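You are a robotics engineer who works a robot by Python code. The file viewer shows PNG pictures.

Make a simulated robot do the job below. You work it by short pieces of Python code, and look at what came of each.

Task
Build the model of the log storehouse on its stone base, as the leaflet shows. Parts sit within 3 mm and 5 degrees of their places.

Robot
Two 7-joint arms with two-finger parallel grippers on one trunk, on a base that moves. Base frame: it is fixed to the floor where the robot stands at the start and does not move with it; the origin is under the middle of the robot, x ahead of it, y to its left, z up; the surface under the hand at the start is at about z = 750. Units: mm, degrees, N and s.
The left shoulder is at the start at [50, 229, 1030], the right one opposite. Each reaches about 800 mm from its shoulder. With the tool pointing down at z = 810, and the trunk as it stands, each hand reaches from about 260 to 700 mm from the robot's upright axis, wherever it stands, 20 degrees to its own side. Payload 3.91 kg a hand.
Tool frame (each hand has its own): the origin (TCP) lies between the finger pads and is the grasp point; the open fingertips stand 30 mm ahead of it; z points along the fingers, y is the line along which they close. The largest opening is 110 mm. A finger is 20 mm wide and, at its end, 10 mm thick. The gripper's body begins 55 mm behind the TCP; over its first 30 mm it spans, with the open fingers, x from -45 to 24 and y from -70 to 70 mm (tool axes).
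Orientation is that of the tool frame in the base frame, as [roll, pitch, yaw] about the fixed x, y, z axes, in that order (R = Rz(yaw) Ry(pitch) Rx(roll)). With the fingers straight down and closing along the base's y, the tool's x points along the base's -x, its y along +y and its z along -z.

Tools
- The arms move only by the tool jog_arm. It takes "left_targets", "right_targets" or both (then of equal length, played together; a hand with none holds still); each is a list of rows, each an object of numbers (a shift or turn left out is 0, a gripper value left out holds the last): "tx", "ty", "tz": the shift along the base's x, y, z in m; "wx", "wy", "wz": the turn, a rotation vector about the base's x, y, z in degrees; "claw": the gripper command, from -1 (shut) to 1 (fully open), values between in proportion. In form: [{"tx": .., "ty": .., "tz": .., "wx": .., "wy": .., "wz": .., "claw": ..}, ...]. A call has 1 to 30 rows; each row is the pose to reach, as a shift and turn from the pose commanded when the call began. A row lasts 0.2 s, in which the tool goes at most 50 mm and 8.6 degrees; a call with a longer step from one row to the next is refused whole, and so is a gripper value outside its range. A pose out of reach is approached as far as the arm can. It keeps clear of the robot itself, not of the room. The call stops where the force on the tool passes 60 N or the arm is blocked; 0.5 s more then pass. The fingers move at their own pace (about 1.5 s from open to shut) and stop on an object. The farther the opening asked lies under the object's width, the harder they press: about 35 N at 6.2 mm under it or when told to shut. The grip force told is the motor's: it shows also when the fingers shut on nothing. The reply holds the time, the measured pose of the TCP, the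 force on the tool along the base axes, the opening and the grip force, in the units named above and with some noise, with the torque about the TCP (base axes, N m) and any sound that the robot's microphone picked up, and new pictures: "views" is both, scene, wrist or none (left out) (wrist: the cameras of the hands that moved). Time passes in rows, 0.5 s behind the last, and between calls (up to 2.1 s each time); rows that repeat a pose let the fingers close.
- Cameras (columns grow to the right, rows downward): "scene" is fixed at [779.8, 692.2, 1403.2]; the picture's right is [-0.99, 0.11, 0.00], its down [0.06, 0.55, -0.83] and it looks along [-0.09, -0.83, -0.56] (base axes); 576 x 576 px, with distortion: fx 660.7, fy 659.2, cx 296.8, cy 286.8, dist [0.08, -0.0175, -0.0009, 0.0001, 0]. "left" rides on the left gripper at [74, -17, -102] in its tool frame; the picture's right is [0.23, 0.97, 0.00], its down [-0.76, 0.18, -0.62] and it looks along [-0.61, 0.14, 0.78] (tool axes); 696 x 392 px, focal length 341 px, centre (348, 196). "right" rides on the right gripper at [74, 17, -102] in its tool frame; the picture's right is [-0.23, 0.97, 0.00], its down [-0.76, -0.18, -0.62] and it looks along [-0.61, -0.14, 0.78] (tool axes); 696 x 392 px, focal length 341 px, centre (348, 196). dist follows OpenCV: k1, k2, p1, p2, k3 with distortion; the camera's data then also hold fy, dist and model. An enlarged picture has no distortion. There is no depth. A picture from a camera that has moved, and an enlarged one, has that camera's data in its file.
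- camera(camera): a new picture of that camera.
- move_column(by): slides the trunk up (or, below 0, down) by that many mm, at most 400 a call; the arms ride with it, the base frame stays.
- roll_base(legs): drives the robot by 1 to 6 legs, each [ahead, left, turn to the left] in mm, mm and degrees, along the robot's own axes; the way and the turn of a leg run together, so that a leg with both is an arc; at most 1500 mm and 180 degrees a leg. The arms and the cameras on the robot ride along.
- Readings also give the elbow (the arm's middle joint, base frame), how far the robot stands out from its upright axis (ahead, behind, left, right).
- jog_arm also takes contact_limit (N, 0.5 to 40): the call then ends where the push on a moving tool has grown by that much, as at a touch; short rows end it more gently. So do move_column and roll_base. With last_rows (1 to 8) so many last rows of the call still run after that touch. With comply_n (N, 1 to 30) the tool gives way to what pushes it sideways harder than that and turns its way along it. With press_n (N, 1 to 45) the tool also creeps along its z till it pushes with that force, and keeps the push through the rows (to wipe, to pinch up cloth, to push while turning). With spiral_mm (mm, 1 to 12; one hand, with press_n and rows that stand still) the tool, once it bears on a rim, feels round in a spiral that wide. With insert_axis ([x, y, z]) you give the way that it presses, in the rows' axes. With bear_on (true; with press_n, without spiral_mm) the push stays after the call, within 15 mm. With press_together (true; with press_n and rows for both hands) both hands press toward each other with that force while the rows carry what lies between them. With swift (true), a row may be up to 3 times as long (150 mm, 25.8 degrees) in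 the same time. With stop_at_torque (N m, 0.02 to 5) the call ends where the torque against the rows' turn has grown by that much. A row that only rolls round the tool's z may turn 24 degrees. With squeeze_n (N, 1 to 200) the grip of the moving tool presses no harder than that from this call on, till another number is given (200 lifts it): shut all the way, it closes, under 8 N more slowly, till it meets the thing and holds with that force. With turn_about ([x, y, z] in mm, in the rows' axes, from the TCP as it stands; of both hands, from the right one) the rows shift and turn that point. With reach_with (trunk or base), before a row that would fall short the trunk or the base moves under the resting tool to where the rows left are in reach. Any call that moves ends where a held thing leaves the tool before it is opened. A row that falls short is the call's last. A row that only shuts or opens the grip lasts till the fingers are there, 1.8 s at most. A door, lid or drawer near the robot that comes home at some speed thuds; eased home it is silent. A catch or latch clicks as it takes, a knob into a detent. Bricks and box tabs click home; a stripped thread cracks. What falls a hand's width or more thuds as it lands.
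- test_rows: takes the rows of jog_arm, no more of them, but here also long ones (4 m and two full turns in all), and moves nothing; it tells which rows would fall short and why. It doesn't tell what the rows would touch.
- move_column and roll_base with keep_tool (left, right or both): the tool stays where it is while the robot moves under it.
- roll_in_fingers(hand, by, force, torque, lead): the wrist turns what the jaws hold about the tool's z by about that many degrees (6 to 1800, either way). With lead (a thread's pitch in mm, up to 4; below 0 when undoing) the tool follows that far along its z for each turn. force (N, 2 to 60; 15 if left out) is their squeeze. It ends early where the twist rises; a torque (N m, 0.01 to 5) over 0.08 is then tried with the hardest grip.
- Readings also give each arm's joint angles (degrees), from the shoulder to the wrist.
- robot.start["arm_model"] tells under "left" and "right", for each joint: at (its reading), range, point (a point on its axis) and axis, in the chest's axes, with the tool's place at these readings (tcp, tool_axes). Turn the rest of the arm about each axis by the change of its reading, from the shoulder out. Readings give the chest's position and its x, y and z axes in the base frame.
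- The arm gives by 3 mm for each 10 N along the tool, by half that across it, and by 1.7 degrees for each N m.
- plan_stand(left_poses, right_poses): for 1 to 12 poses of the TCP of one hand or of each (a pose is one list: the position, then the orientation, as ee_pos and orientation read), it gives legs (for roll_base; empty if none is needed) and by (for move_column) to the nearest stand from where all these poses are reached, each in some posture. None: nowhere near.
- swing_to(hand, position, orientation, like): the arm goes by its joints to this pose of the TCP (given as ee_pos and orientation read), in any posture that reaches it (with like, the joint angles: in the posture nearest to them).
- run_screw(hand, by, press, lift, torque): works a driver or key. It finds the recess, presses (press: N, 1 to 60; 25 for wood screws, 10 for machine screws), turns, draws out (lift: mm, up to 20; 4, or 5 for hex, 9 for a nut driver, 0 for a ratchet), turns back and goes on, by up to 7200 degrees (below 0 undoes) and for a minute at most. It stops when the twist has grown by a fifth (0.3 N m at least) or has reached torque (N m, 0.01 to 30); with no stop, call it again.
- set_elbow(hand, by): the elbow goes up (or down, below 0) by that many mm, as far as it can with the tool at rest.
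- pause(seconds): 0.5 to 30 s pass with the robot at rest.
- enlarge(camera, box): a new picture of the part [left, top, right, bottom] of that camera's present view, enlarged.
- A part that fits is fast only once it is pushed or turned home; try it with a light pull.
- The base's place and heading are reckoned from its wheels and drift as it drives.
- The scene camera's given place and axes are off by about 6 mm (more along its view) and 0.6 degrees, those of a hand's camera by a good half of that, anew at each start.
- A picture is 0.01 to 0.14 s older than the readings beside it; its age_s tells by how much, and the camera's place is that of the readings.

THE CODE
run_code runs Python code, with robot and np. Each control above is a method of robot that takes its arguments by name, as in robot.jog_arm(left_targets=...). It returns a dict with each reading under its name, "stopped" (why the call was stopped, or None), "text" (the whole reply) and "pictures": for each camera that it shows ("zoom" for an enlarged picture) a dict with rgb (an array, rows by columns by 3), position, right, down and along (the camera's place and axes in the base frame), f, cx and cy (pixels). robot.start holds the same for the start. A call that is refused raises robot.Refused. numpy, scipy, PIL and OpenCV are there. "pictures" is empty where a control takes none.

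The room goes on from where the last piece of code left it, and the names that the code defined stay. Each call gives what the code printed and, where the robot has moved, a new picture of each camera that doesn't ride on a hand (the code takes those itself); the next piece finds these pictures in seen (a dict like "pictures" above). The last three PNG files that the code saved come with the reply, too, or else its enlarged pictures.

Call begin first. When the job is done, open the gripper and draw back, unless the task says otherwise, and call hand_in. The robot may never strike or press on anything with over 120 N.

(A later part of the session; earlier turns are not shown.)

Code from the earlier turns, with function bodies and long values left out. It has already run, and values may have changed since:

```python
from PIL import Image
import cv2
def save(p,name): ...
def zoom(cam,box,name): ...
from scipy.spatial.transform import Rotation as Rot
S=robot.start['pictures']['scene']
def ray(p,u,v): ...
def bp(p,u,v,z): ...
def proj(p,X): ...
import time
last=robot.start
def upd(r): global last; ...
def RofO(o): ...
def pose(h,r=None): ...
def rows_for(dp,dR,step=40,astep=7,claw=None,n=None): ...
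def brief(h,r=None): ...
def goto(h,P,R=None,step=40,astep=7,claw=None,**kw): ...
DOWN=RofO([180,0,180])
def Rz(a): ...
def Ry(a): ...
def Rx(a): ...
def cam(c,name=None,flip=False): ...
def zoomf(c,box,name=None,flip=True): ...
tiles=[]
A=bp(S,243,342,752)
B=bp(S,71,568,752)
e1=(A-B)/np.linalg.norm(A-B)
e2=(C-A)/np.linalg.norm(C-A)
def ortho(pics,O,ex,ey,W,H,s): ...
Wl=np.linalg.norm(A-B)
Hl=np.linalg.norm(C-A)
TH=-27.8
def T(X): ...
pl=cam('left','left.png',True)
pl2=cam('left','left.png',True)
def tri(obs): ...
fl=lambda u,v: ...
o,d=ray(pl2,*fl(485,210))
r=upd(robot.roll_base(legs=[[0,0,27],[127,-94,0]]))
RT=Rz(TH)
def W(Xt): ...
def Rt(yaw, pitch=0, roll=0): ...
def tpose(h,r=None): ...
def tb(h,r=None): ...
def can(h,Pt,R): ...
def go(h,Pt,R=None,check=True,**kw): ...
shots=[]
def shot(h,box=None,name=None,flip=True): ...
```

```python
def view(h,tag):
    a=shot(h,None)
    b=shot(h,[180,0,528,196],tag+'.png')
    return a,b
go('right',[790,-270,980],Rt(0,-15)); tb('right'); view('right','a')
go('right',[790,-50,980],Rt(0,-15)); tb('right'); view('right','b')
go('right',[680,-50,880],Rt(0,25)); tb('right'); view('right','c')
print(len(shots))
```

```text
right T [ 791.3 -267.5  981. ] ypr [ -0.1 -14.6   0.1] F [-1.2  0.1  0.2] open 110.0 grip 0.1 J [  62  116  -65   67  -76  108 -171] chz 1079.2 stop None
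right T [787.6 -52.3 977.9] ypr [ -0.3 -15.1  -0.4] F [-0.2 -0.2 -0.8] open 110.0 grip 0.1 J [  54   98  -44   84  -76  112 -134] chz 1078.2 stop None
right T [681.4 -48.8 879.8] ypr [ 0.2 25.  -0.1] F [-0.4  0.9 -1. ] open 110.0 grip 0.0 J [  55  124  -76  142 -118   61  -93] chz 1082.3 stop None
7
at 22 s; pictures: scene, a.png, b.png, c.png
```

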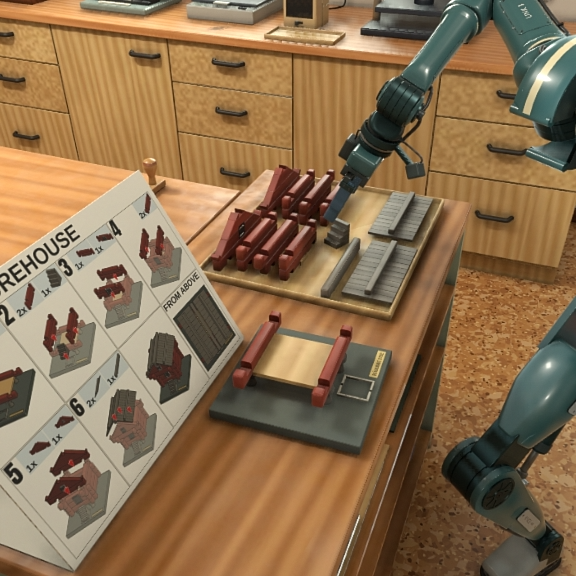

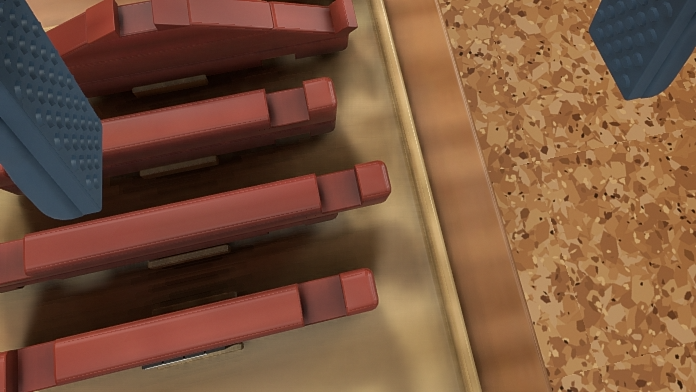

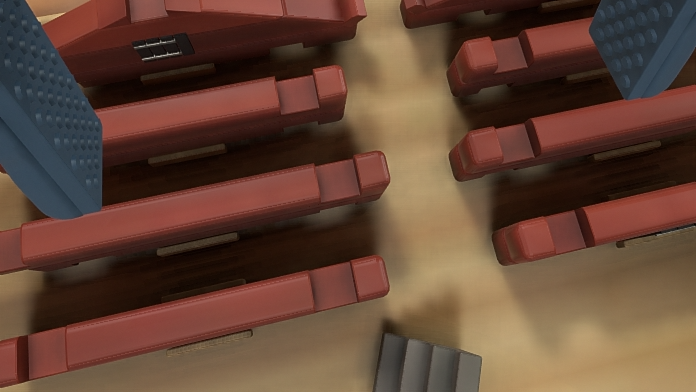

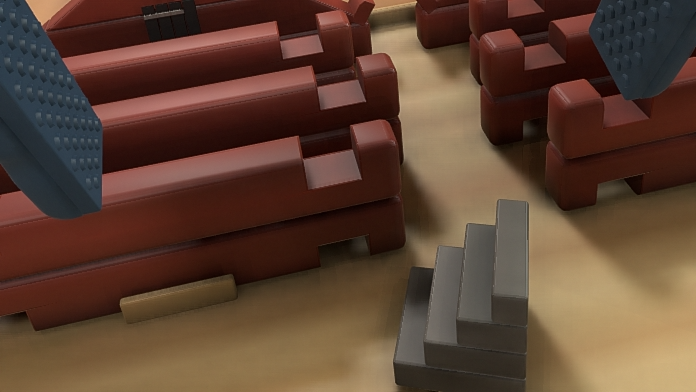

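```python
go('right',[680,0,980],Rt(0,0))
go('right',[600,310,960],Rt(0,0)); tb('right'); view('right','a'); 
print([l for l in last['text'].split('\n') if 'allow' in l])
go('right',[600,350,930],Rt(0,30)); tb('right'); view('right','b')
go('right',[620,260,950],Rt(45,0)); tb('right'); view('right','c')
print([l for l in last['text'].split('\n') if 'allow' in l])
```

```text
right T [599.3 308.6 960.7] ypr [ 0.1 -0.2 -0.1] F [-0.2 -1.   0.3] open 110.0 grip 0.0 J [ 88  45 -75  98 -90 104 -73] chz 1083.4 stop None
["right joints allow a turn about the tool's z of: [240.0, -100.0]"]
right T [600.7 350.5 928.7] ypr [-0.2 30.4 -0. ] F [ 0.4 -0.3 -0.3] open 110.0 grip 0.0 J [  96   33  -95  101 -112  103  -60] chz 1080.5 stop None
right T [619.8 261.5 949.8] ypr [45.2 -0.2  0.4] F [ 1.1  0.5 -0.2] open 110.0 grip 0.1 J [  95   56  -86  105  -84   97 -121] chz 1080.5 stop None
["right joints allow a turn about the tool's z of: [290.0, -50.0]"]
at 29 s; pictures: scene, a.png, b.png, c.png
```

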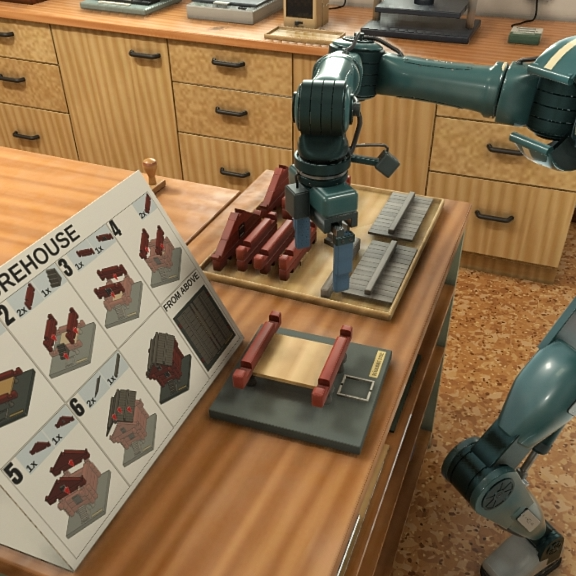

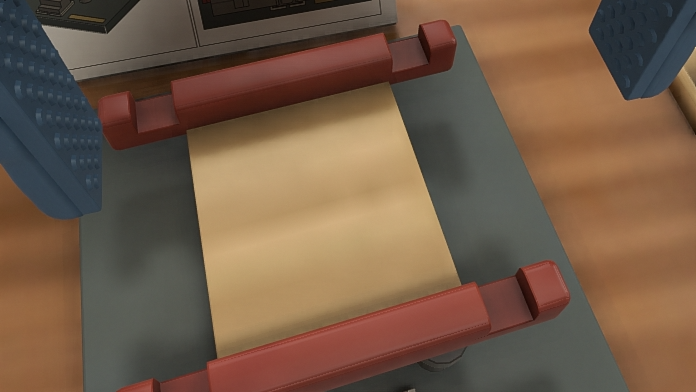

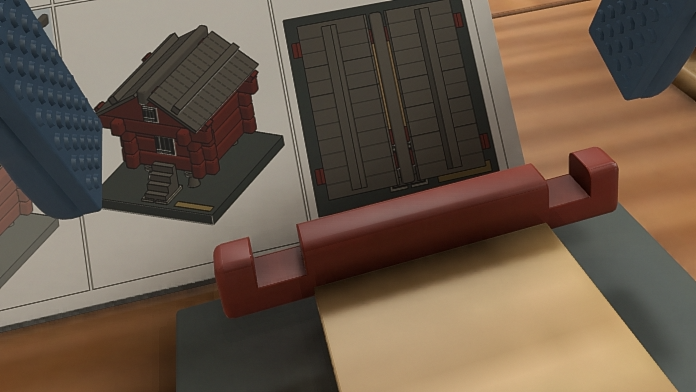

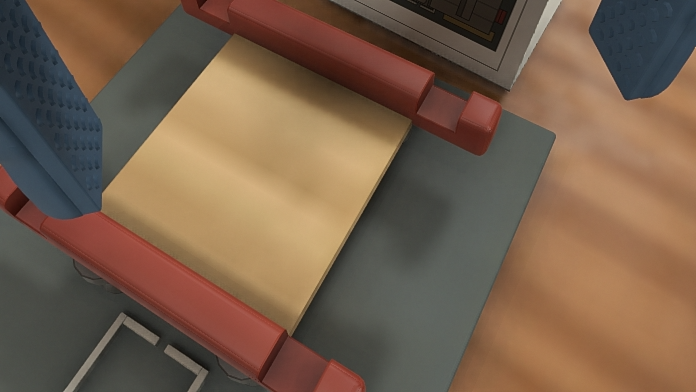

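```python
def camR(p): return np.c_[p['right'],p['down'],p['along']]
def mount(h):
    p=robot.start  # nominal from the text
    s=1 if h=='right' else -1
    return np.array([74,17*s,-102.])
# nominal mount from start pictures
MT={}
for h in ['left','right']:
    Ps=[];Rs=[]
    for i in range(4):
        r=upd(robot.pause(seconds=0.5)); c=robot.camera(camera=h)['pictures'][h]
        p,R=pose(h,r); Ps.append(R.inv().apply(c['position']-p)); Rs.append(R.inv()*Rot.from_matrix(camR(c)))
    MT[h]=(np.mean(Ps,0),Rot.concatenate(Rs).mean())
    print(h,np.array(Ps),MT[h][1].as_matrix().round(3).tolist())
def aim(h,Q,dist,Rtool,uv=(348,100)):
    # TCP (table axes) so that pixel uv looks at Q from dist
    mp,mR=MT[h]
    d=np.array([(uv[0]-348)/340.7,(uv[1]-196)/340.7,1]); d/=np.linalg.norm(d)
    dw=(Rtool*mR).apply(d)
    C=W(Q)-dw*dist
    return T(C-Rtool.apply(mp))
def lfdist(Pt):
    n=np.cross(e1,e2); n=n if n[2]>0 else -n
    return (W(Pt)-A)@n
Q=np.array([785,380,825.])
print(lfdist(Q))
cands=[]
for rollz in [30,0,-45,-90,-135,-180]:
    for base_pitch in [35]:
        # roll about the viewing ray
        R0=Rt(15,base_pitch-15)
        mp,mR=MT['right']; d=(R0*mR).apply([0,-96/340.7,1]); d/=np.linalg.norm(d)
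        R=Rot.from_rotvec(-d*np.radians(rollz))*R0
        P=aim('right',Q,270,R)
        cands.append((P,R)); print(rollz,P,lfdist(P),R.apply([0,0,1]))
```

```text
left [[  72.9  -17.9 -101.5]
 [  72.9  -17.9 -101.5]
 [  72.8  -17.8 -101.5]
 [  72.9  -17.9 -101.5]] [[0.227, -0.76, -0.609], [0.974, 0.178, 0.141], [0.002, -0.625, 0.78]]
right [[  74.4   16.9 -101.2]
 [  74.4   16.9 -101.2]
 [  74.4   16.9 -101.2]
 [  74.4   17.  -101.2]] [[-0.224, -0.762, -0.608], [0.975, -0.175, -0.14], [-0.0, -0.624, 0.782]]
1.6768291315904076
30 [705.4 382.  952.5] 133.70210890081825 [ 0.3 -0.3 -0.9]
0 [709.3 366.6 954.2] 130.96199282601714 [ 0.3 -0.1 -0.9]
-45 [703.8 344.8 946.5] 131.7780008250981 [ 0.5  0.1 -0.8]
-90 [688.  336.  931.1] 137.81295493074666 [ 0.7  0.1 -0.6]
-135 [671.3 345.2 917. ] 145.53166087617348 [ 0.9 -0.1 -0.5]
-180 [663.4 367.1 912.5] 150.41260540251704 [ 0.8 -0.4 -0.4]
at 33 s; pictures: scene
```

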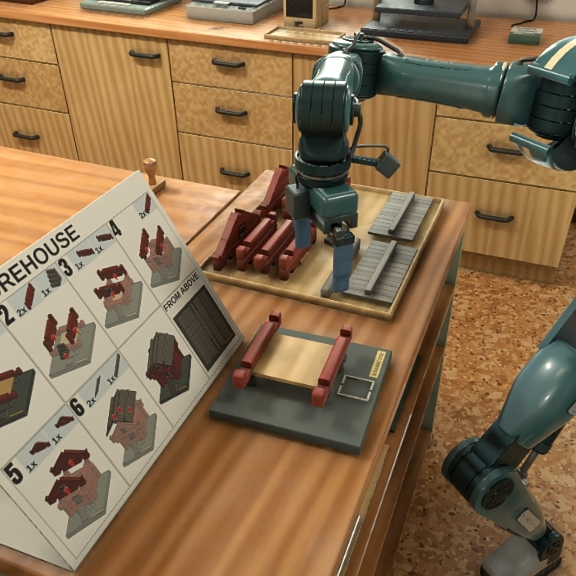

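```python
cal=[]
def calshot(h):
    upd(robot.pause(seconds=0.5))
    a=shot(h,None); b=shot(h,[180,0,528,196]); cal.extend([a,b]); return a,b
ims=[]
for P,R in cands:
    try:
        go('right',P,R); tb('right'); a,b=calshot('right'); ims.append(b['rgb'])
    except RuntimeError as e: print(e)
def sheet(ims,name,cols=2):
    ims=list(ims)
    h=max(i.shape[0] for i in ims); w=max(i.shape[1] for i in ims)
    rows=(len(ims)+cols-1)//cols
    out=np.zeros((rows*h,cols*w,3),np.uint8)
    for k,i in enumerate(ims):
        out[k//cols*h:k//cols*h+i.shape[0],k%cols*w:k%cols*w+i.shape[1]]=i
    Image.fromarray(out).save(name)
sheet(ims,'a.png')
```

```text
right T [707.5 379.7 952.5] ypr [ 43.2  12.6 -19.6] F [ 0.2 -0.6  0. ] open 110.0 grip 0.0 J [  98   30  -95   70 -105   99 -128] chz 1082.8 stop None
right T [708.6 366.2 951.7] ypr [14.8 19.8  0.1] F [ 1.3 -0.6  0.6] open 110.0 grip 0.0 J [  95   40  -89   82 -106   91 -100] chz 1082.8 stop None
right T [703.2 346.2 947.2] ypr [-27.6  12.7  30.4] F [ 0.3 -0.6  0.4] open 110.0 grip 0.0 J [  90   53  -85  102 -118   78  -51] chz 1085.9 stop None
right T [690.4 335.6 931.3] ypr [-62.  -11.9  48.4] F [-0.6 -0.3  0. ] open 110.0 grip 0.1 J [  78   56  -82  115 -145   79    4] chz 1085.8 stop None
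right T [670.6 345.1 917.3] ypr [-94.4 -41.2  51.1] F [ 0.9 -0.3  1.3] open 110.0 grip 0.0 J [  74   45  -86  114 -164   97   55] chz 1087.8 stop None
right T [664.2 366.  912.4] ypr [-156.2  -64.    16.8] F [0.  0.4 0.7] open 110.0 grip 0.1 J [  84   31  -99   99 -155  110  105] chz 1083.5 stop None
at 46 s; pictures: scene, a.png
```

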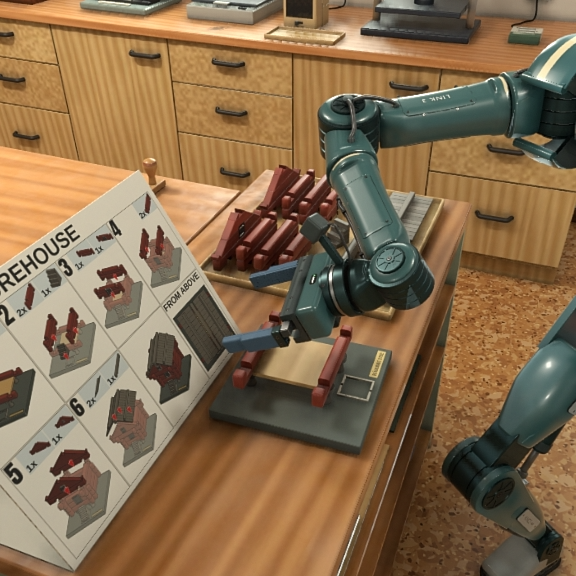

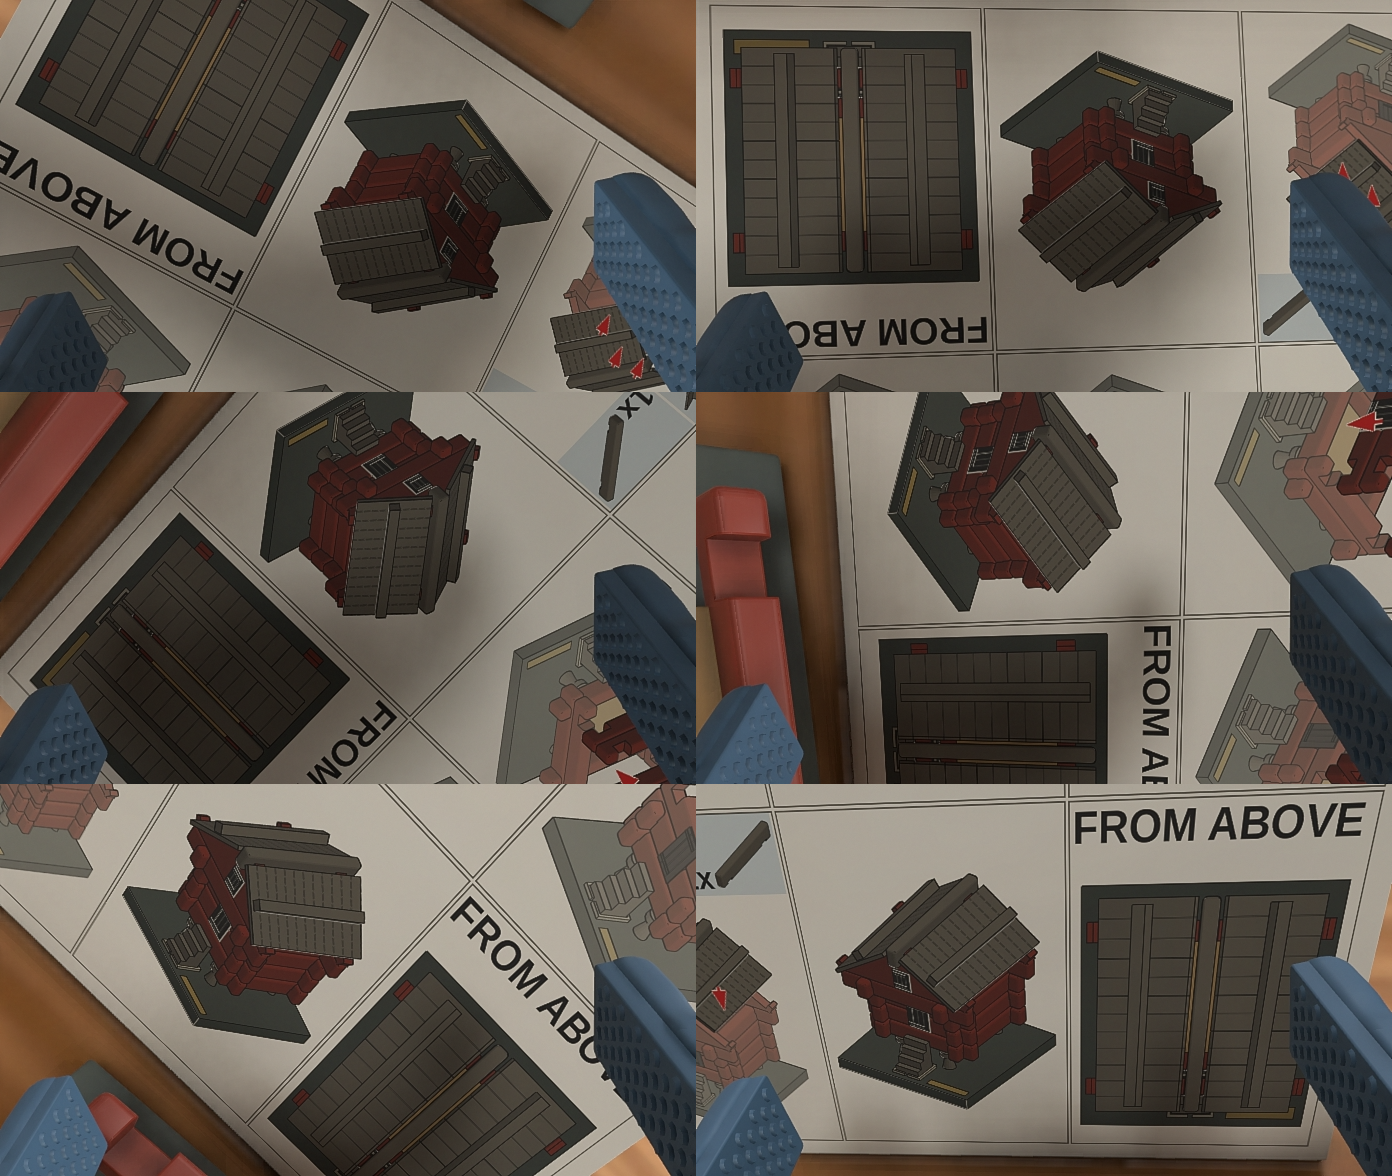

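```python
ims=[]
def visit(h,P,R):
    try:
        go(h,P,R); tb(h); a,b=calshot(h); ims.append(b['rgb']); return True
    except RuntimeError as e: print(e); return False
Lb=np.array([540,245,765.])
go('right',[630,330,940],Rt(-180,-25))
for yaw,dist in [(-180,270),(-135,260),(-90,260),(-45,290),(0,270),(40,270)]:
    R=Rt(yaw); P=aim('right',Lb+[10,20,0],dist,R); print(P)
    visit('right',P,R)
sheet(ims,'a.png')
```

```text
[577.8 258.4 912.6]
right T [578.9 259.1 912.3] ypr [179.9   0.2   0. ] F [ 0.3 -0.1  0.7] open 110.0 grip 0.1 J [ 85  54 -81 113 -91  96 112] chz 1089.3 stop None
[571.  277.9 903.4]
right T [569.5 279.  902.1] ypr [-135.     0.1   -0.2] F [-0.4  0.3  0.5] open 110.0 grip 0.0 J [ 85  50 -83 110 -91  94  68] chz 1086.2 stop None
[555.7 289.  903.4]
right T [555.5 289.4 904. ] ypr [-90.   -0.3  -0. ] F [-0.6  0.3  0. ] open 110.0 grip 0.1 J [ 87  48 -84 110 -90  94  26] chz 1081.4 stop None
[530.9 295.9 931. ]
right T [531.3 295.6 932.1] ypr [-44.9  -0.1  -0. ] F [ 0.4 -0.3  0.9] open 110.0 grip 0.0 J [ 89  44 -82 111 -88  98 -14] chz 1081.4 stop None
[522.2 271.6 912.6]
right T [522.6 269.9 912.3] ypr [-0.1 -0.   0.4] F [-0.3 -0.7  0.4] open 110.0 grip 0.1 J [ 85  48 -82 117 -91  95 -56] chz 1089.1 stop None
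[524.5 252.2 912.6]
right T [523.9 252.7 912.4] ypr [40.3  0.2 -0. ] F [0.4 0.2 0.3] open 110.0 grip 0.1 J [ 85  51 -81 121 -91  96 -97] chz 1089.1 stop None
at 60 s; pictures: scene, a.png
```

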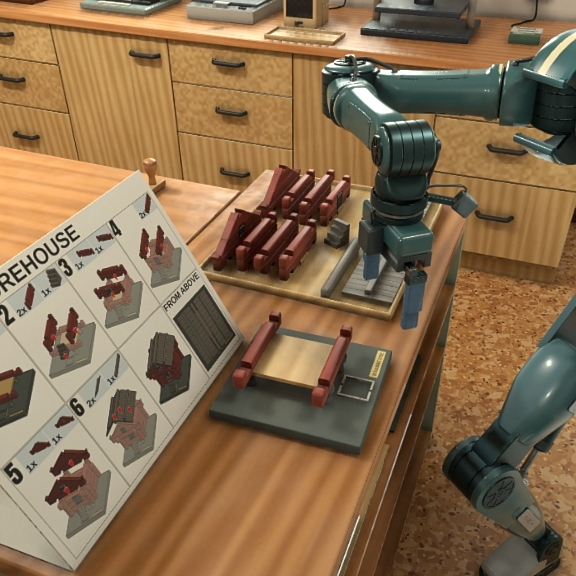

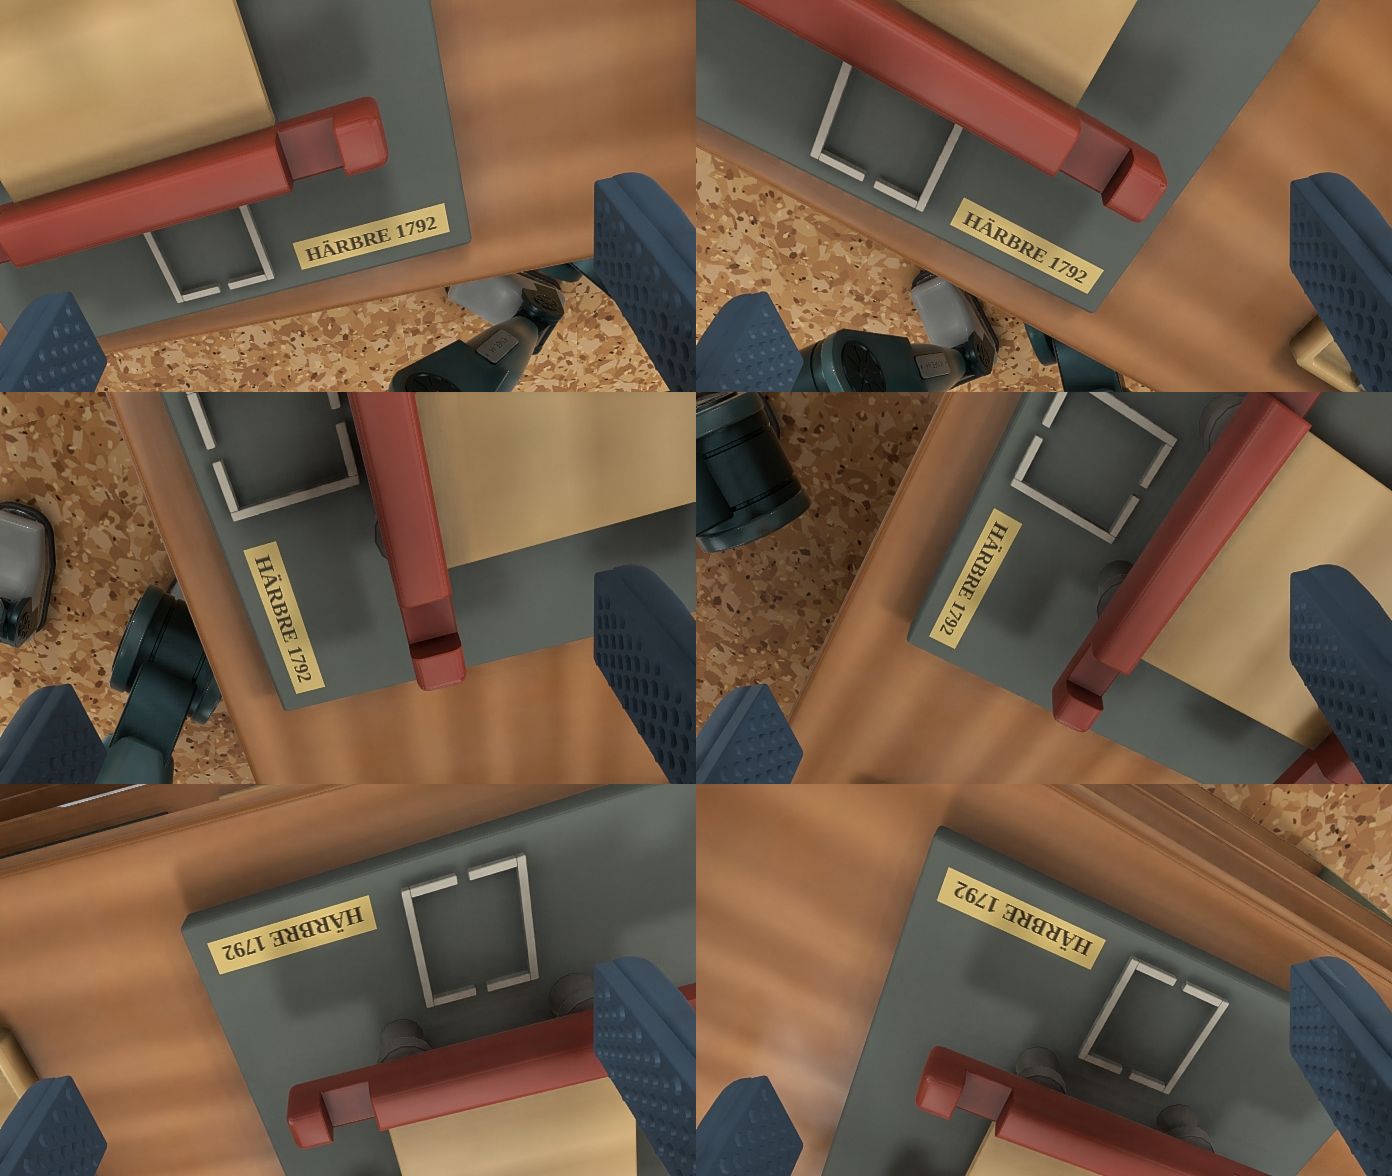

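```python
ims=[]
for R,dist in [(Rt(55,30),330),(Rt(5,50),330),(Rt(-15,25),330)]:
    P=aim('right',Q,dist,R); print(P,lfdist(P))
    visit('right',P,R)
go('right',[640,100,980],Rt(-20)); go('right',[680,-100,960],Rt(-60)); tb('right')
sheet(ims,'a.png')
ims=[]
tb('left')
for R,Qq,dist in [(Rt(20,20),[600,300,800],400),(Rt(0,45),[640,300,800],420),(Rt(-20,55),[640,300,800],400)]:
    P=aim('left',Qq,dist,R); print(P, can('left',P,R))
```

```text
[692.  267.9 975.5] 155.4151445039458
right T [690.9 268.8 974.8] ypr [55.  30.3 -0.1] F [ 0.2  0.3 -0.4] open 110.0 grip 0.1 J [  86   69  -76  115 -108   78 -135] chz 1089.1 stop None
[596.8 375.4 916.7] 210.5916570876836
right T [597.7 374.  919.7] ypr [ 5.2 50.  -0.1] F [ 0.6 -0.  -0.4] open 110.0 grip 0.1 J [  88   26  -97  101 -135  111  -61] chz 1089.3 stop None
[661.  425.5 987.5] 190.01171144207342
right T [661.8 425.8 985.4] ypr [-15.4  24.6  -0.1] F [0.3 0.4 0.3] open 110.0 grip 0.1 J [  97   19  -89   62 -109  105  -72] chz 1088.5 stop None
right T [ 679.4 -102.6  962. ] ypr [-59.9   0.1   0.1] F [-0.3 -0.9  0.2] open 110.0 grip 0.0 J [ 87 124 -76 123 -82  99 -66] chz 1090.4 stop None
left T [ 131.9  469.  1079.1] ypr [54.3 -0.2 -0.2] F [-0.1  1.   0.2] open 110.2 grip 0.0 J [ 126   64  -94  121  119 -106   61] chz 1090.4 stop None
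[ 450.   227.4 1023.5] every row is in reach
[376.9 281.3 940.1] every row is in reach
[386.1 374.4 888. ] every row is in reach
at 72 s; pictures: scene, a.png
```

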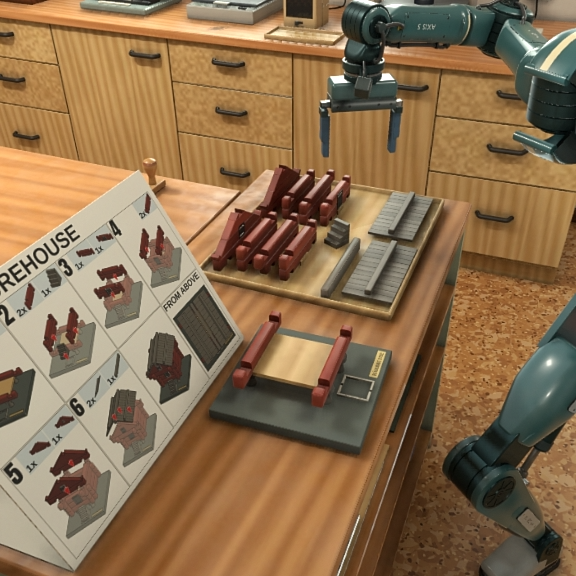

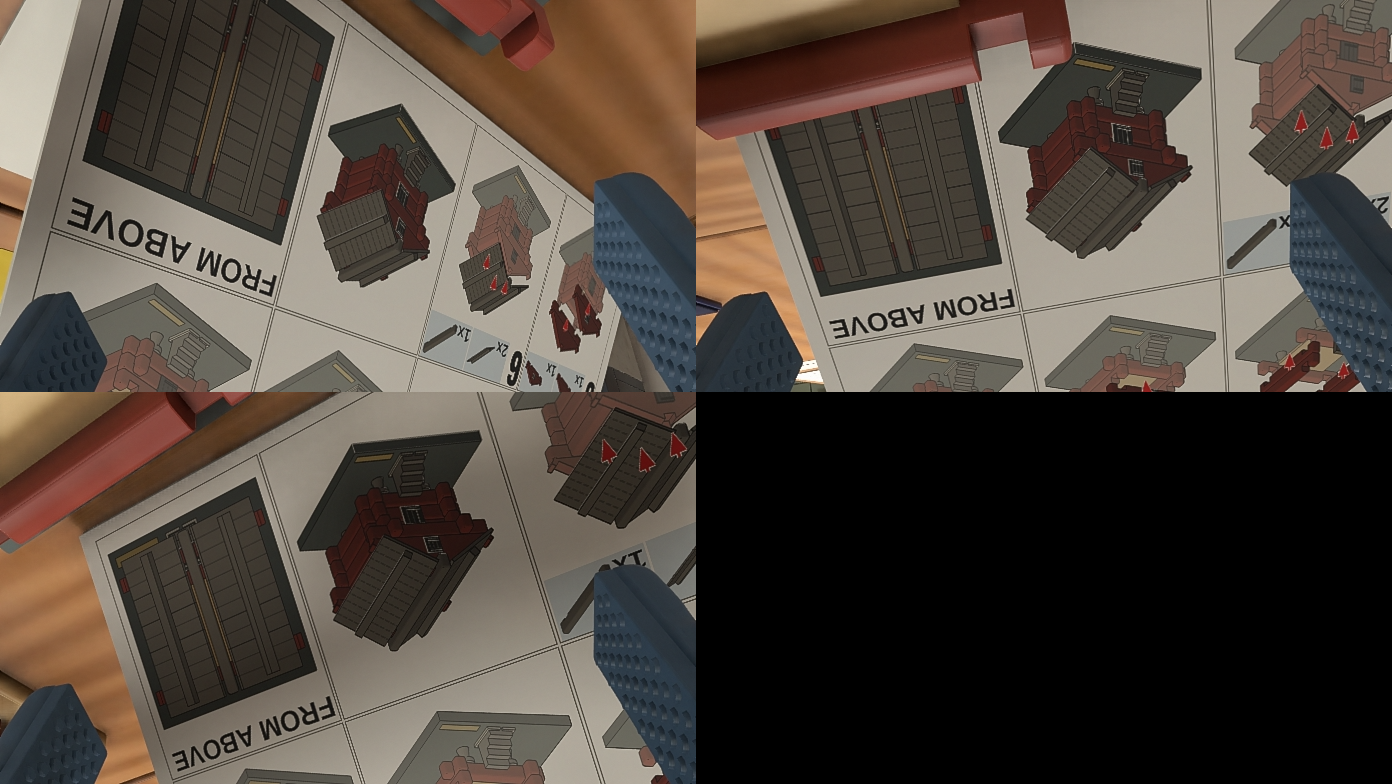

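```python
ims=[]
for R,Qq,dist in [(Rt(20,20),[600,300,800],400),(Rt(0,45),[640,300,800],420),(Rt(-20,55),[640,300,800],400),(Rt(0,50),[640,300,830],400)]:
    P=aim('left',Qq,dist,R); visit('left',P,R)
sheet([i[::-1,::-1] for i in ims],'a.png')
sc_tiles=[shot('scene',b) for b in ([330,330,426,426],[160,270,256,366],[120,320,216,416],[80,370,176,466],[100,220,196,316],[20,290,116,386],[400,380,496,476])]
print(last['robot x, y, heading'])
```

```text
left T [ 449.4  227.3 1022.1] ypr [20.2 20.   0.1] F [-0.   0.9 -0.7] open 110.2 grip 0.0 J [120  -4 -92 103  99 -74  74] chz 1090.0 stop None
left T [378.2 279.9 941.2] ypr [-0.5 45.3  0.4] F [0.1 0.2 0.2] open 110.2 grip 0.0 J [ 109   22 -109  138   44  -54   83] chz 1091.0 stop None
left T [385.2 374.8 887.9] ypr [-20.1  55.    0.2] F [0.3 0.1 0.5] open 110.2 grip 0.0 J [ 106   37 -128  121   36   -8   55] chz 1091.4 stop None
left T [383.8 281.5 941.6] ypr [ 0.1 49.9 -0.5] F [ 0.3  0.1 -1.1] open 110.2 grip 0.0 J [ 102   24 -106  138   37  -56   82] chz 1088.0 stop None
[156.4, -27.5, 26.4]
at 81 s; pictures: scene, a.png
```

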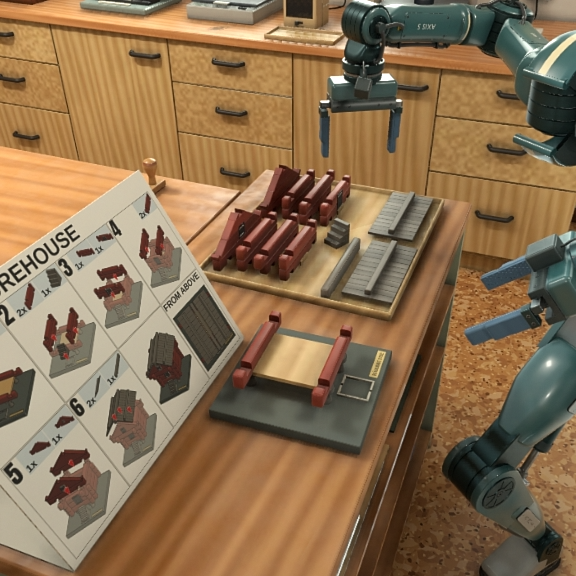

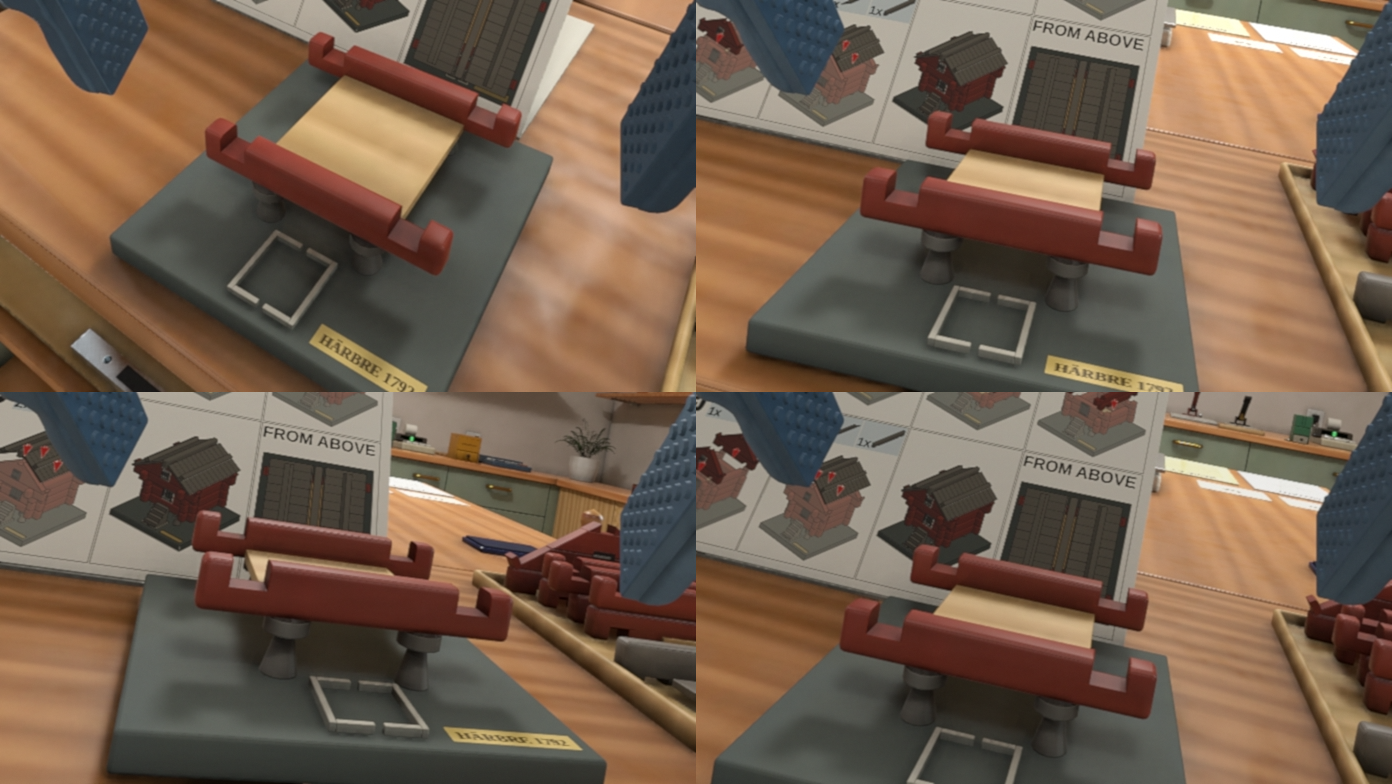

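```python
from scipy.optimize import least_squares
DEL={'right':np.zeros(6),'left':np.zeros(6),'scene':np.zeros(6)}
def corr(p,d=None,extra=None):
    # corrected copy of a picture's camera
    c=p['cam']; d=DEL[c] if d is None else d
    if extra is not None: d=d+extra
    R=camR(p); q=dict(p)
    q['position']=np.array(p['position'])+R@d[:3]
    R2=Rot.from_matrix(R).as_matrix()@Rot.from_rotvec(np.radians(d[3:])).as_matrix()
    q['right'],q['down'],q['along']=R2.T
    return q
for t in tiles: t['cam']='scene'
def warp(p,O,ex,ey,Wd,Hd,s):
    gx,gy=np.meshgrid(np.arange(int(Wd*s))/s,np.arange(int(Hd*s))/s)
    X=O+gx[...,None]*ex+gy[...,None]*ey
    uv=proj(p,X.reshape(-1,3)).reshape(gx.shape+(2,)).astype(np.float32)
    h,w=p['rgb'].shape[:2]
    m=(uv[...,0]>1)&(uv[...,0]<w-2)&(uv[...,1]>1)&(uv[...,1]<h-2)&((X-p['position'])@p['along']>0)
    im=cv2.remap(p['rgb'],uv[...,0],uv[...,1],cv2.INTER_CUBIC); im[~m]=0
    return im,m
def gray(im,sig=1.0): return cv2.GaussianBlur(cv2.cvtColor(im,cv2.COLOR_RGB2GRAY).astype(np.float32),(0,0),sig)
def match(ref,pts,im,m,half,srch,thr=0.8):
    out={}
    for k,(x,y) in enumerate(pts):
        x,y=int(x),int(y)
        x0,y0=max(0,x-half-srch),max(0,y-half-srch)
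        t=ref[y-half:y+half+1,x-half:x+half+1]; w=im[y0:y+half+srch+1,x0:x+half+srch+1]
        if t.shape!=(2*half+1,2*half+1) or not m[y,x]: continue
        c=cv2.matchTemplate(w,t,cv2.TM_CCOEFF_NORMED); j,i=np.unravel_index(np.argmax(c),c.shape)
        if c[j,i]<thr or i in(0,c.shape[1]-1) or j in (0,c.shape[0]-1): continue
        if not m[y0+j:y0+j+2*half+1,x0+i:x0+i+2*half+1].all(): continue
        dx=0.5*(c[j,i-1]-c[j,i+1])/(c[j,i-1]-2*c[j,i]+c[j,i+1]); dy=0.5*(c[j-1,i]-c[j+1,i])/(c[j-1,i]-2*c[j,i]+c[j+1,i])
        out[k]=(x0+i+half+dx,y0+j+half+dy)
    return out
views=[p for p in cal[1::2]]+sc_tiles
LP=dict(O=B+e2*Hl,ex=e1.copy(),ey=-e2.copy(),W=Wl,H=Hl,s=2.5)
BP=dict(O=W([505,195,765]),ex=W([1,0,0]),ey=W([0,1,0]),W=60,H=100,s=5)
def collect(srch_mm):
    obs=[];X0=[]
    # leaflet
    ref=np.zeros((int(LP['H']*LP['s']),int(LP['W']*LP['s']),3),np.uint8)
    for t in tiles:
        im,m=warp(corr(t),LP['O'],LP['ex'],LP['ey'],LP['W'],LP['H'],LP['s']); ref[m]=im[m]
    rg=gray(ref); mask=cv2.erode((ref.sum(2)>0).astype(np.uint8),np.ones((51,51))); mask[:,:200]=0; mask[-30:]=0; mask[:,-30:]=0
    pts=cv2.goodFeaturesToTrack(rg,120,0.02,30,mask=mask,blockSize=9).reshape(-1,2).astype(int)
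    P3=lambda PL,x,y: PL['O']+PL['ex']*x/PL['s']+PL['ey']*y/PL['s']
    X0+=[P3(LP,*q) for q in pts]
    for vi,v in enumerate(views):
        q=corr(v); im,m=warp(q,LP['O'],LP['ex'],LP['ey'],LP['W'],LP['H'],LP['s'])
        if m.sum()<1000: continue
        for k,xy in match(rg,pts,gray(im),m,14,int(srch_mm*LP['s']),0.85).items():
            obs.append((vi,k,*proj(q,P3(LP,*xy))[0]))
    n=len(X0)
    im,m=warp(corr(views[10]),BP['O'],BP['ex'],BP['ey'],BP['W'],BP['H'],BP['s'])
    rg=gray(im); yel=((im[...,0]>150)&(im[...,1]>130)&(im[...,1].astype(int)-im[...,2]>40)&(im[...,0].astype(int)-im[...,1]<45)).astype(np.uint8)
    mask=cv2.dilate(yel,np.ones((9,9)))
    pts=cv2.goodFeaturesToTrack(rg,14,0.02,25,mask=mask,blockSize=7).reshape(-1,2).astype(int)
    X0+=[P3(BP,*q) for q in pts]
    for vi,v in enumerate(views):
        q=corr(v); im,m=warp(q,BP['O'],BP['ex'],BP['ey'],BP['W'],BP['H'],BP['s'])
        if m.sum()<1000: continue
        for k,xy in match(rg,pts,gray(im),m,24,int(srch_mm*BP['s']),0.75).items():
            obs.append((vi,n+k,*proj(q,P3(BP,*xy))[0]))
    return np.array(obs),np.array(X0),n
obs,X0,nL=collect(18)
for vi,v in enumerate(views): print(vi,v['cam'],((obs[:,0]==vi)&(obs[:,1]<nL)).sum(),((obs[:,0]==vi)&(obs[:,1]>=nL)).sum(),end=' | ')
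```

```text
0 right 23 0 | 1 right 22 0 | 2 right 18 0 | 3 right 5 0 | 4 right 7 0 | 5 right 12 0 | 6 right 0 14 | 7 right 0 14 | 8 right 0 14 | 9 right 0 14 | 10 right 0 14 | 11 right 0 14 | 12 right 43 0 | 13 right 39 0 | 14 right 30 0 | 15 left 3 4 | 16 left 28 2 | 17 left 25 14 | 18 left 40 0 | 19 scene 0 14 | 20 scene 12 0 | 21 scene 17 0 | 22 scene 14 0 | 23 scene 29 0 | 24 scene 20 0 | 25 scene 0 0 |
at 81 s; pictures: none, as the robot has not moved
```

```python
from scipy.sparse import lil_matrix
cams=['right','left','scene']
def BA(obs,X0,nL):
    # points lie on their planes (leaflet plane free, label plane level); per-view small pose slack for wrist views
    ids=sorted(set(obs[:,1].astype(int))); ids=[k for k in ids if len({(views[int(o[0])]['cam'],int(o[0]) if views[int(o[0])]['cam']!='scene' else 0) for o in obs[obs[:,1]==k]})>=2]
    ob=obs[np.isin(obs[:,1],ids)]; idx={k:i for i,k in enumerate(ids)}
    pi=np.array([idx[int(k)] for k in ob[:,1]]); vi=ob[:,0].astype(int); nV=len(views)
    isL=np.array(ids)<nL
    def unpack(x):
        return x[:18].reshape(3,6),x[18:18+6*nV].reshape(nV,6),x[18+6*nV:].reshape(-1,3)
    def f(x,full=False):
        D,E,X=unpack(x); r=np.zeros((len(ob),2))
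        for j,v in enumerate(views):
            m=vi==j
            if m.any():
                q=corr(v,D[cams.index(v['cam'])],E[j]); r[m]=proj(q,X[pi[m]])-ob[m,2:]
        w=np.array([[1/0.3]*3+[1/0.05]*3 if v['cam']!='scene' else [100]*6 for v in views])
        if full: return r
        return np.r_[r.ravel()/0.4,(E*w).ravel(),(D*np.array([1/6]*3+[1/0.8]*3)).ravel()]
    x0=np.r_[np.concatenate([DEL[c] for c in cams]),np.zeros(6*nV),X0[ids].ravel()]
    s=least_squares(f,x0,loss='soft_l1',f_scale=2,x_scale='jac',max_nfev=40)
    D,E,X=unpack(s.x); r=f(s.x,True)
    J=s.jac; cov=np.linalg.pinv(J.T@J); sd=np.sqrt(np.diag(cov))[:18].reshape(3,6)
    return D,E,X,isL,r,vi,sd
def runBA(srch):
    global LP,BP
    obs,X0,nL=collect(srch)
    D,E,X,isL,r,vi,sd=BA(obs,X0,nL)
    for c,d,s_ in zip(cams,D,sd): DEL[c]=d.copy(); print(c,np.round(d,2).tolist(),np.round(s_,2).tolist())
    print('median res',np.median(np.linalg.norm(r,axis=1)),len(r))
    XL=X[isL]; c=np.median(XL,0); n=np.linalg.svd(XL-XL.mean(0))[2][2]
    for _ in range(3):
        dd=(XL-c)@n; g=np.abs(dd-np.median(dd))<max(1,3*np.median(np.abs(dd-np.median(dd)))); c=XL[g].mean(0); n=np.linalg.svd(XL[g]-c)[2][2]
    print('plane sd',((XL[g]-c)@n).std(),'label z',np.median(X[~isL][:,2]),X[~isL][:,2].std())
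    LP['O']=LP['O']-n*((LP['O']-c)@n); ex=LP['ex']-n*(LP['ex']@n); ex/=np.linalg.norm(ex); ey=LP['ey']-n*(LP['ey']@n)-ex*(LP['ey']@ex); ey/=np.linalg.norm(ey); LP['ex'],LP['ey']=ex,ey
    BP['O'][2]=np.median(X[~isL][:,2])
    return E,r,vi
t0=time.time(); E,r,vi=runBA(18); print(time.time()-t0)
E,r,vi=runBA(4)
for j,v in enumerate(views): print(j,v['cam'],(vi==j).sum(),np.round(np.median(np.linalg.norm(r[vi==j],axis=1)),2) if (vi==j).any() else None,np.round(E[j],2).tolist())
```

```text
right [-0.09, 0.63, 1.49, -0.07, 0.01, -0.5] [0.92, 0.81, 0.99, 0.11, 0.21, 0.15]
left [1.6, -1.29, -3.16, 0.04, -0.82, -0.25] [1.96, 1.51, 1.16, 0.13, 0.25, 0.11]
scene [-0.45, 0.47, 1.79, -0.04, -0.02, 0.17] [2.75, 1.83, 2.73, 0.11, 0.19, 0.16]
median res 0.30284319680401195 474
plane sd 0.26706481346927546 label z 765.9515211582882 0.1301234167739601
161.32539319992065
right [4.03, -1.92, 12.6, -0.15, -0.79, 0.57] [1.01, 0.93, 1.24, 0.19, 0.22, 0.2]
left [11.63, -13.03, 7.23, -1.24, -1.97, -0.66] [0.98, 1.47, 1.09, 0.17, 0.11, 0.14]
scene [-33.19, -1.66, 20.06, -0.31, 1.92, 0.73] [4.38, 2.94, 1.97, 0.18, 0.27, 0.14]
median res 0.1695076813604331 225
plane sd 0.24471571453002622 label z 766.2731915735535 0.15103927870022293
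0 right 1 0.28 [0.45, -0.23, -0.03, 0.03, 0.05, 0.01]
1 right 1 0.15 [-0.24, 0.05, 0.02, -0.01, -0.03, -0.0]
2 right 1 0.32 [0.78, -0.04, -0.07, 0.01, 0.07, 0.01]
3 right 1 0.1 [0.06, 0.15, 0.05, -0.02, 0.01, 0.0]
4 right 1 0.24 [-0.34, 0.29, 0.13, -0.04, -0.03, -0.01]
5 right 1 0.19 [0.36, 0.04, 0.05, -0.01, 0.04, 0.01]
6 right 14 0.21 [-0.3, -0.15, -0.1, 0.03, -0.05, 0.03]
7 right 0 None [0.0, -0.0, 0.0, 0.0, -0.0, -0.0]
8 right 0 None [0.0, 0.0, 0.0, 0.0, 0.0, -0.0]
9 right 14 0.07 [-0.29, -0.26, -0.1, 0.04, -0.03, -0.01]
10 right 14 0.08 [-0.34, -0.26, -0.2, 0.04, -0.04, -0.01]
11 right 14 0.08 [-0.1, 0.38, 0.04, -0.04, -0.0, -0.02]
12 right 1 0.23 [-0.23, 0.08, 0.05, -0.02, -0.05, -0.0]
13 right 1 0.4 [0.6, 0.11, -0.01, -0.02, 0.09, 0.01]
14 right 2 0.64 [0.05, -0.15, 0.19, 0.01, 0.01, -0.01]
15 left 5 1.03 [-0.44, -1.12, -0.75, 0.1, 0.02, -0.16]
16 left 34 0.21 [1.62, 0.03, 0.34, 0.01, -0.1, 0.07]
17 left 35 0.36 [0.08, 0.57, 0.84, -0.21, 0.09, 0.19]
18 left 31 0.3 [-0.3, 0.06, -0.34, 0.0, -0.02, -0.08]
19 scene 2 0.21 [-0.0, -0.0, 0.0, 0.01, -0.0, -0.0]
20 scene 12 0.17 [0.0, 0.0, -0.0, -0.01, 0.0, -0.0]
21 scene 16 0.18 [-0.0, -0.0, 0.0, -0.0, -0.0, 0.0]
22 scene 13 0.08 [-0.0, 0.0, -0.0, -0.0, -0.0, 0.0]
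23 scene 10 0.08 [0.0, 0.0, -0.0, -0.0, 0.0, 0.0]
24 scene 1 0.03 [0.0, 0.0, 0.0, -0.0, 0.0, -0.0]
25 scene 0 None [-0.0, -0.0, -0.0, -0.0, 0.0, -0.0]
at 81 s; pictures: none, as the robot has not moved
```

```python
def BA(obs,X0,nL,sp=0.3,sa=0.05):
    ids=sorted(set(obs[:,1].astype(int))); ids=[k for k in ids if len({int(o[0]) if views[int(o[0])]['cam']!='scene' else -1 for o in obs[obs[:,1]==k]})>=2]
    ob=obs[np.isin(obs[:,1],ids)]; idx={k:i for i,k in enumerate(ids)}
    pi=np.array([idx[int(k)] for k in ob[:,1]]); vi=ob[:,0].astype(int); nV=len(views)
    isL=np.array(ids)<nL
    D=np.array([DEL[c] for c in cams]); E=np.zeros((nV,6)); X=X0[ids].copy()
    N=18+6*nV+3*len(X)
    pw=np.r_[np.tile([1/8]*3+[1/1.]*3,3),np.array([[1/sp]*3+[1/sa]*3 if v['cam']!='scene' else [1000]*6 for v in views]).ravel(),np.full(3*len(X),1/100)]
    for it in range(25):
        J=np.zeros((len(ob),2,N)); r=np.zeros((len(ob),2))
        for j,v in enumerate(views):
            m=np.where(vi==j)[0]
            if len(m)==0: continue
            ci=cams.index(v['cam']); q=corr(v,D[ci],E[j]); P=X[pi[m]]; u=proj(q,P); r[m]=u-ob[m,2:]
            for a in range(6):
                e=np.zeros(6); e[a]=1e-3
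                g=(proj(corr(v,D[ci]+e,E[j]),P)-u)/1e-3; J[m,:,6*ci+a]=g; J[m,:,18+6*j+a]=g
            for a in range(3):
                e=np.zeros(3); e[a]=1e-3
                J[m,:,18+6*nV+3*pi[m]+a]=(proj(q,P+e)-u)/1e-3
        c=max(1.0,50*0.6**it); w=1/np.sqrt(1+(r**2).sum(1)/c**2)/0.5
        Jw=(J*w[:,None,None]).reshape(-1,N); rw=(r*w[:,None]).ravel()
        x=np.r_[D.ravel(),E.ravel(),(X-X0[ids]).ravel()]
        H=Jw.T@Jw+np.diag(pw**2); dx=-np.linalg.solve(H,Jw.T@rw+pw**2*x)
        D=D+dx[:18].reshape(3,6); E=E+dx[18:18+6*nV].reshape(nV,6); X=X+dx[18+6*nV:].reshape(-1,3)
    sd=np.sqrt(np.diag(np.linalg.inv(H)))[:18].reshape(3,6)
    return D,E,X,isL,r,vi,sd
DEL={'right':np.zeros(6),'left':np.zeros(6),'scene':np.zeros(6)}
LP=dict(O=B+e2*Hl,ex=e1.copy(),ey=-e2.copy(),W=Wl,H=Hl,s=2.5)
def rep():
    for j,v in enumerate(views): print(j,v['cam'],(vi==j).sum(),np.round(np.median(np.linalg.norm(r[vi==j],axis=1)),2) if (vi==j).any() else None,np.round(E[j],2).tolist())
t0=time.time(); E,r,vi=runBA(25); print(time.time()-t0); rep()
```

```text
right [1.07, 2.29, 2.71, 0.09, 0.24, -0.39] [0.27, 0.29, 0.33, 0.05, 0.06, 0.07]
left [-0.8, 1.52, -2.1, 0.07, 0.52, 0.06] [0.59, 0.82, 0.6, 0.09, 0.07, 0.07]
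scene [-5.08, -1.95, -4.49, -0.62, -0.13, -0.02] [1.49, 1.24, 1.02, 0.08, 0.09, 0.06]
median res 0.13536335265842753 498
plane sd 0.07229274193651432 label z 767.3196431417422 0.021184470201551526
12.244275331497192
0 right 23 0.15 [0.15, -0.39, -0.03, 0.05, 0.01, 0.04]
1 right 21 0.16 [-0.45, -0.12, 0.13, 0.01, -0.06, -0.02]
2 right 19 0.22 [0.61, -0.05, -0.41, 0.01, 0.09, -0.03]
3 right 17 0.14 [0.06, 0.22, -0.0, -0.03, 0.01, -0.01]
4 right 20 0.16 [-0.27, 0.14, 0.5, -0.03, -0.02, -0.0]
5 right 24 0.09 [0.55, 0.0, -0.36, 0.01, 0.05, 0.03]
6 right 14 0.08 [-0.67, 0.05, 0.03, -0.01, -0.09, -0.01]
7 right 14 0.17 [0.51, -0.58, 0.03, 0.07, 0.06, 0.01]
8 right 14 0.08 [0.01, 0.72, 0.09, -0.1, 0.0, -0.0]
9 right 14 0.08 [-0.54, -0.34, -0.2, 0.05, -0.07, -0.02]
10 right 14 0.06 [-0.24, -0.36, -0.13, 0.05, -0.03, 0.0]
11 right 14 0.05 [0.08, 0.39, 0.13, -0.05, 0.01, 0.0]
12 right 40 0.13 [0.08, 0.57, 0.26, -0.09, 0.02, 0.02]
13 right 40 0.11 [0.08, -0.16, 0.33, 0.02, 0.02, -0.01]
14 right 27 0.14 [0.02, -0.09, -0.36, 0.04, -0.0, 0.02]
15 left 8 0.12 [-0.05, 0.08, 0.12, -0.01, 0.01, -0.02]
16 left 27 0.34 [0.0, -0.22, 0.06, 0.06, -0.0, -0.01]
17 left 39 0.22 [0.44, 0.15, -0.16, -0.05, 0.09, 0.06]
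18 left 37 0.27 [-0.4, -0.01, -0.02, 0.0, -0.1, -0.03]
19 scene 14 0.07 [0.0, -0.0, -0.0, 0.0, 0.0, -0.0]
20 scene 11 0.19 [0.0, 0.0, 0.0, -0.0, 0.0, -0.0]
21 scene 14 0.18 [-0.0, -0.0, 0.0, 0.0, -0.0, 0.0]
22 scene 13 0.17 [-0.0, 0.0, -0.0, -0.0, -0.0, -0.0]
23 scene 10 0.09 [-0.0, -0.0, -0.0, 0.0, -0.0, 0.0]
24 scene 10 0.04 [0.0, 0.0, 0.0, -0.0, 0.0, -0.0]
25 scene 0 None [0.0, 0.0, 0.0, 0.0, 0.0, 0.0]
at 81 s; pictures: none, as the robot has not moved
```

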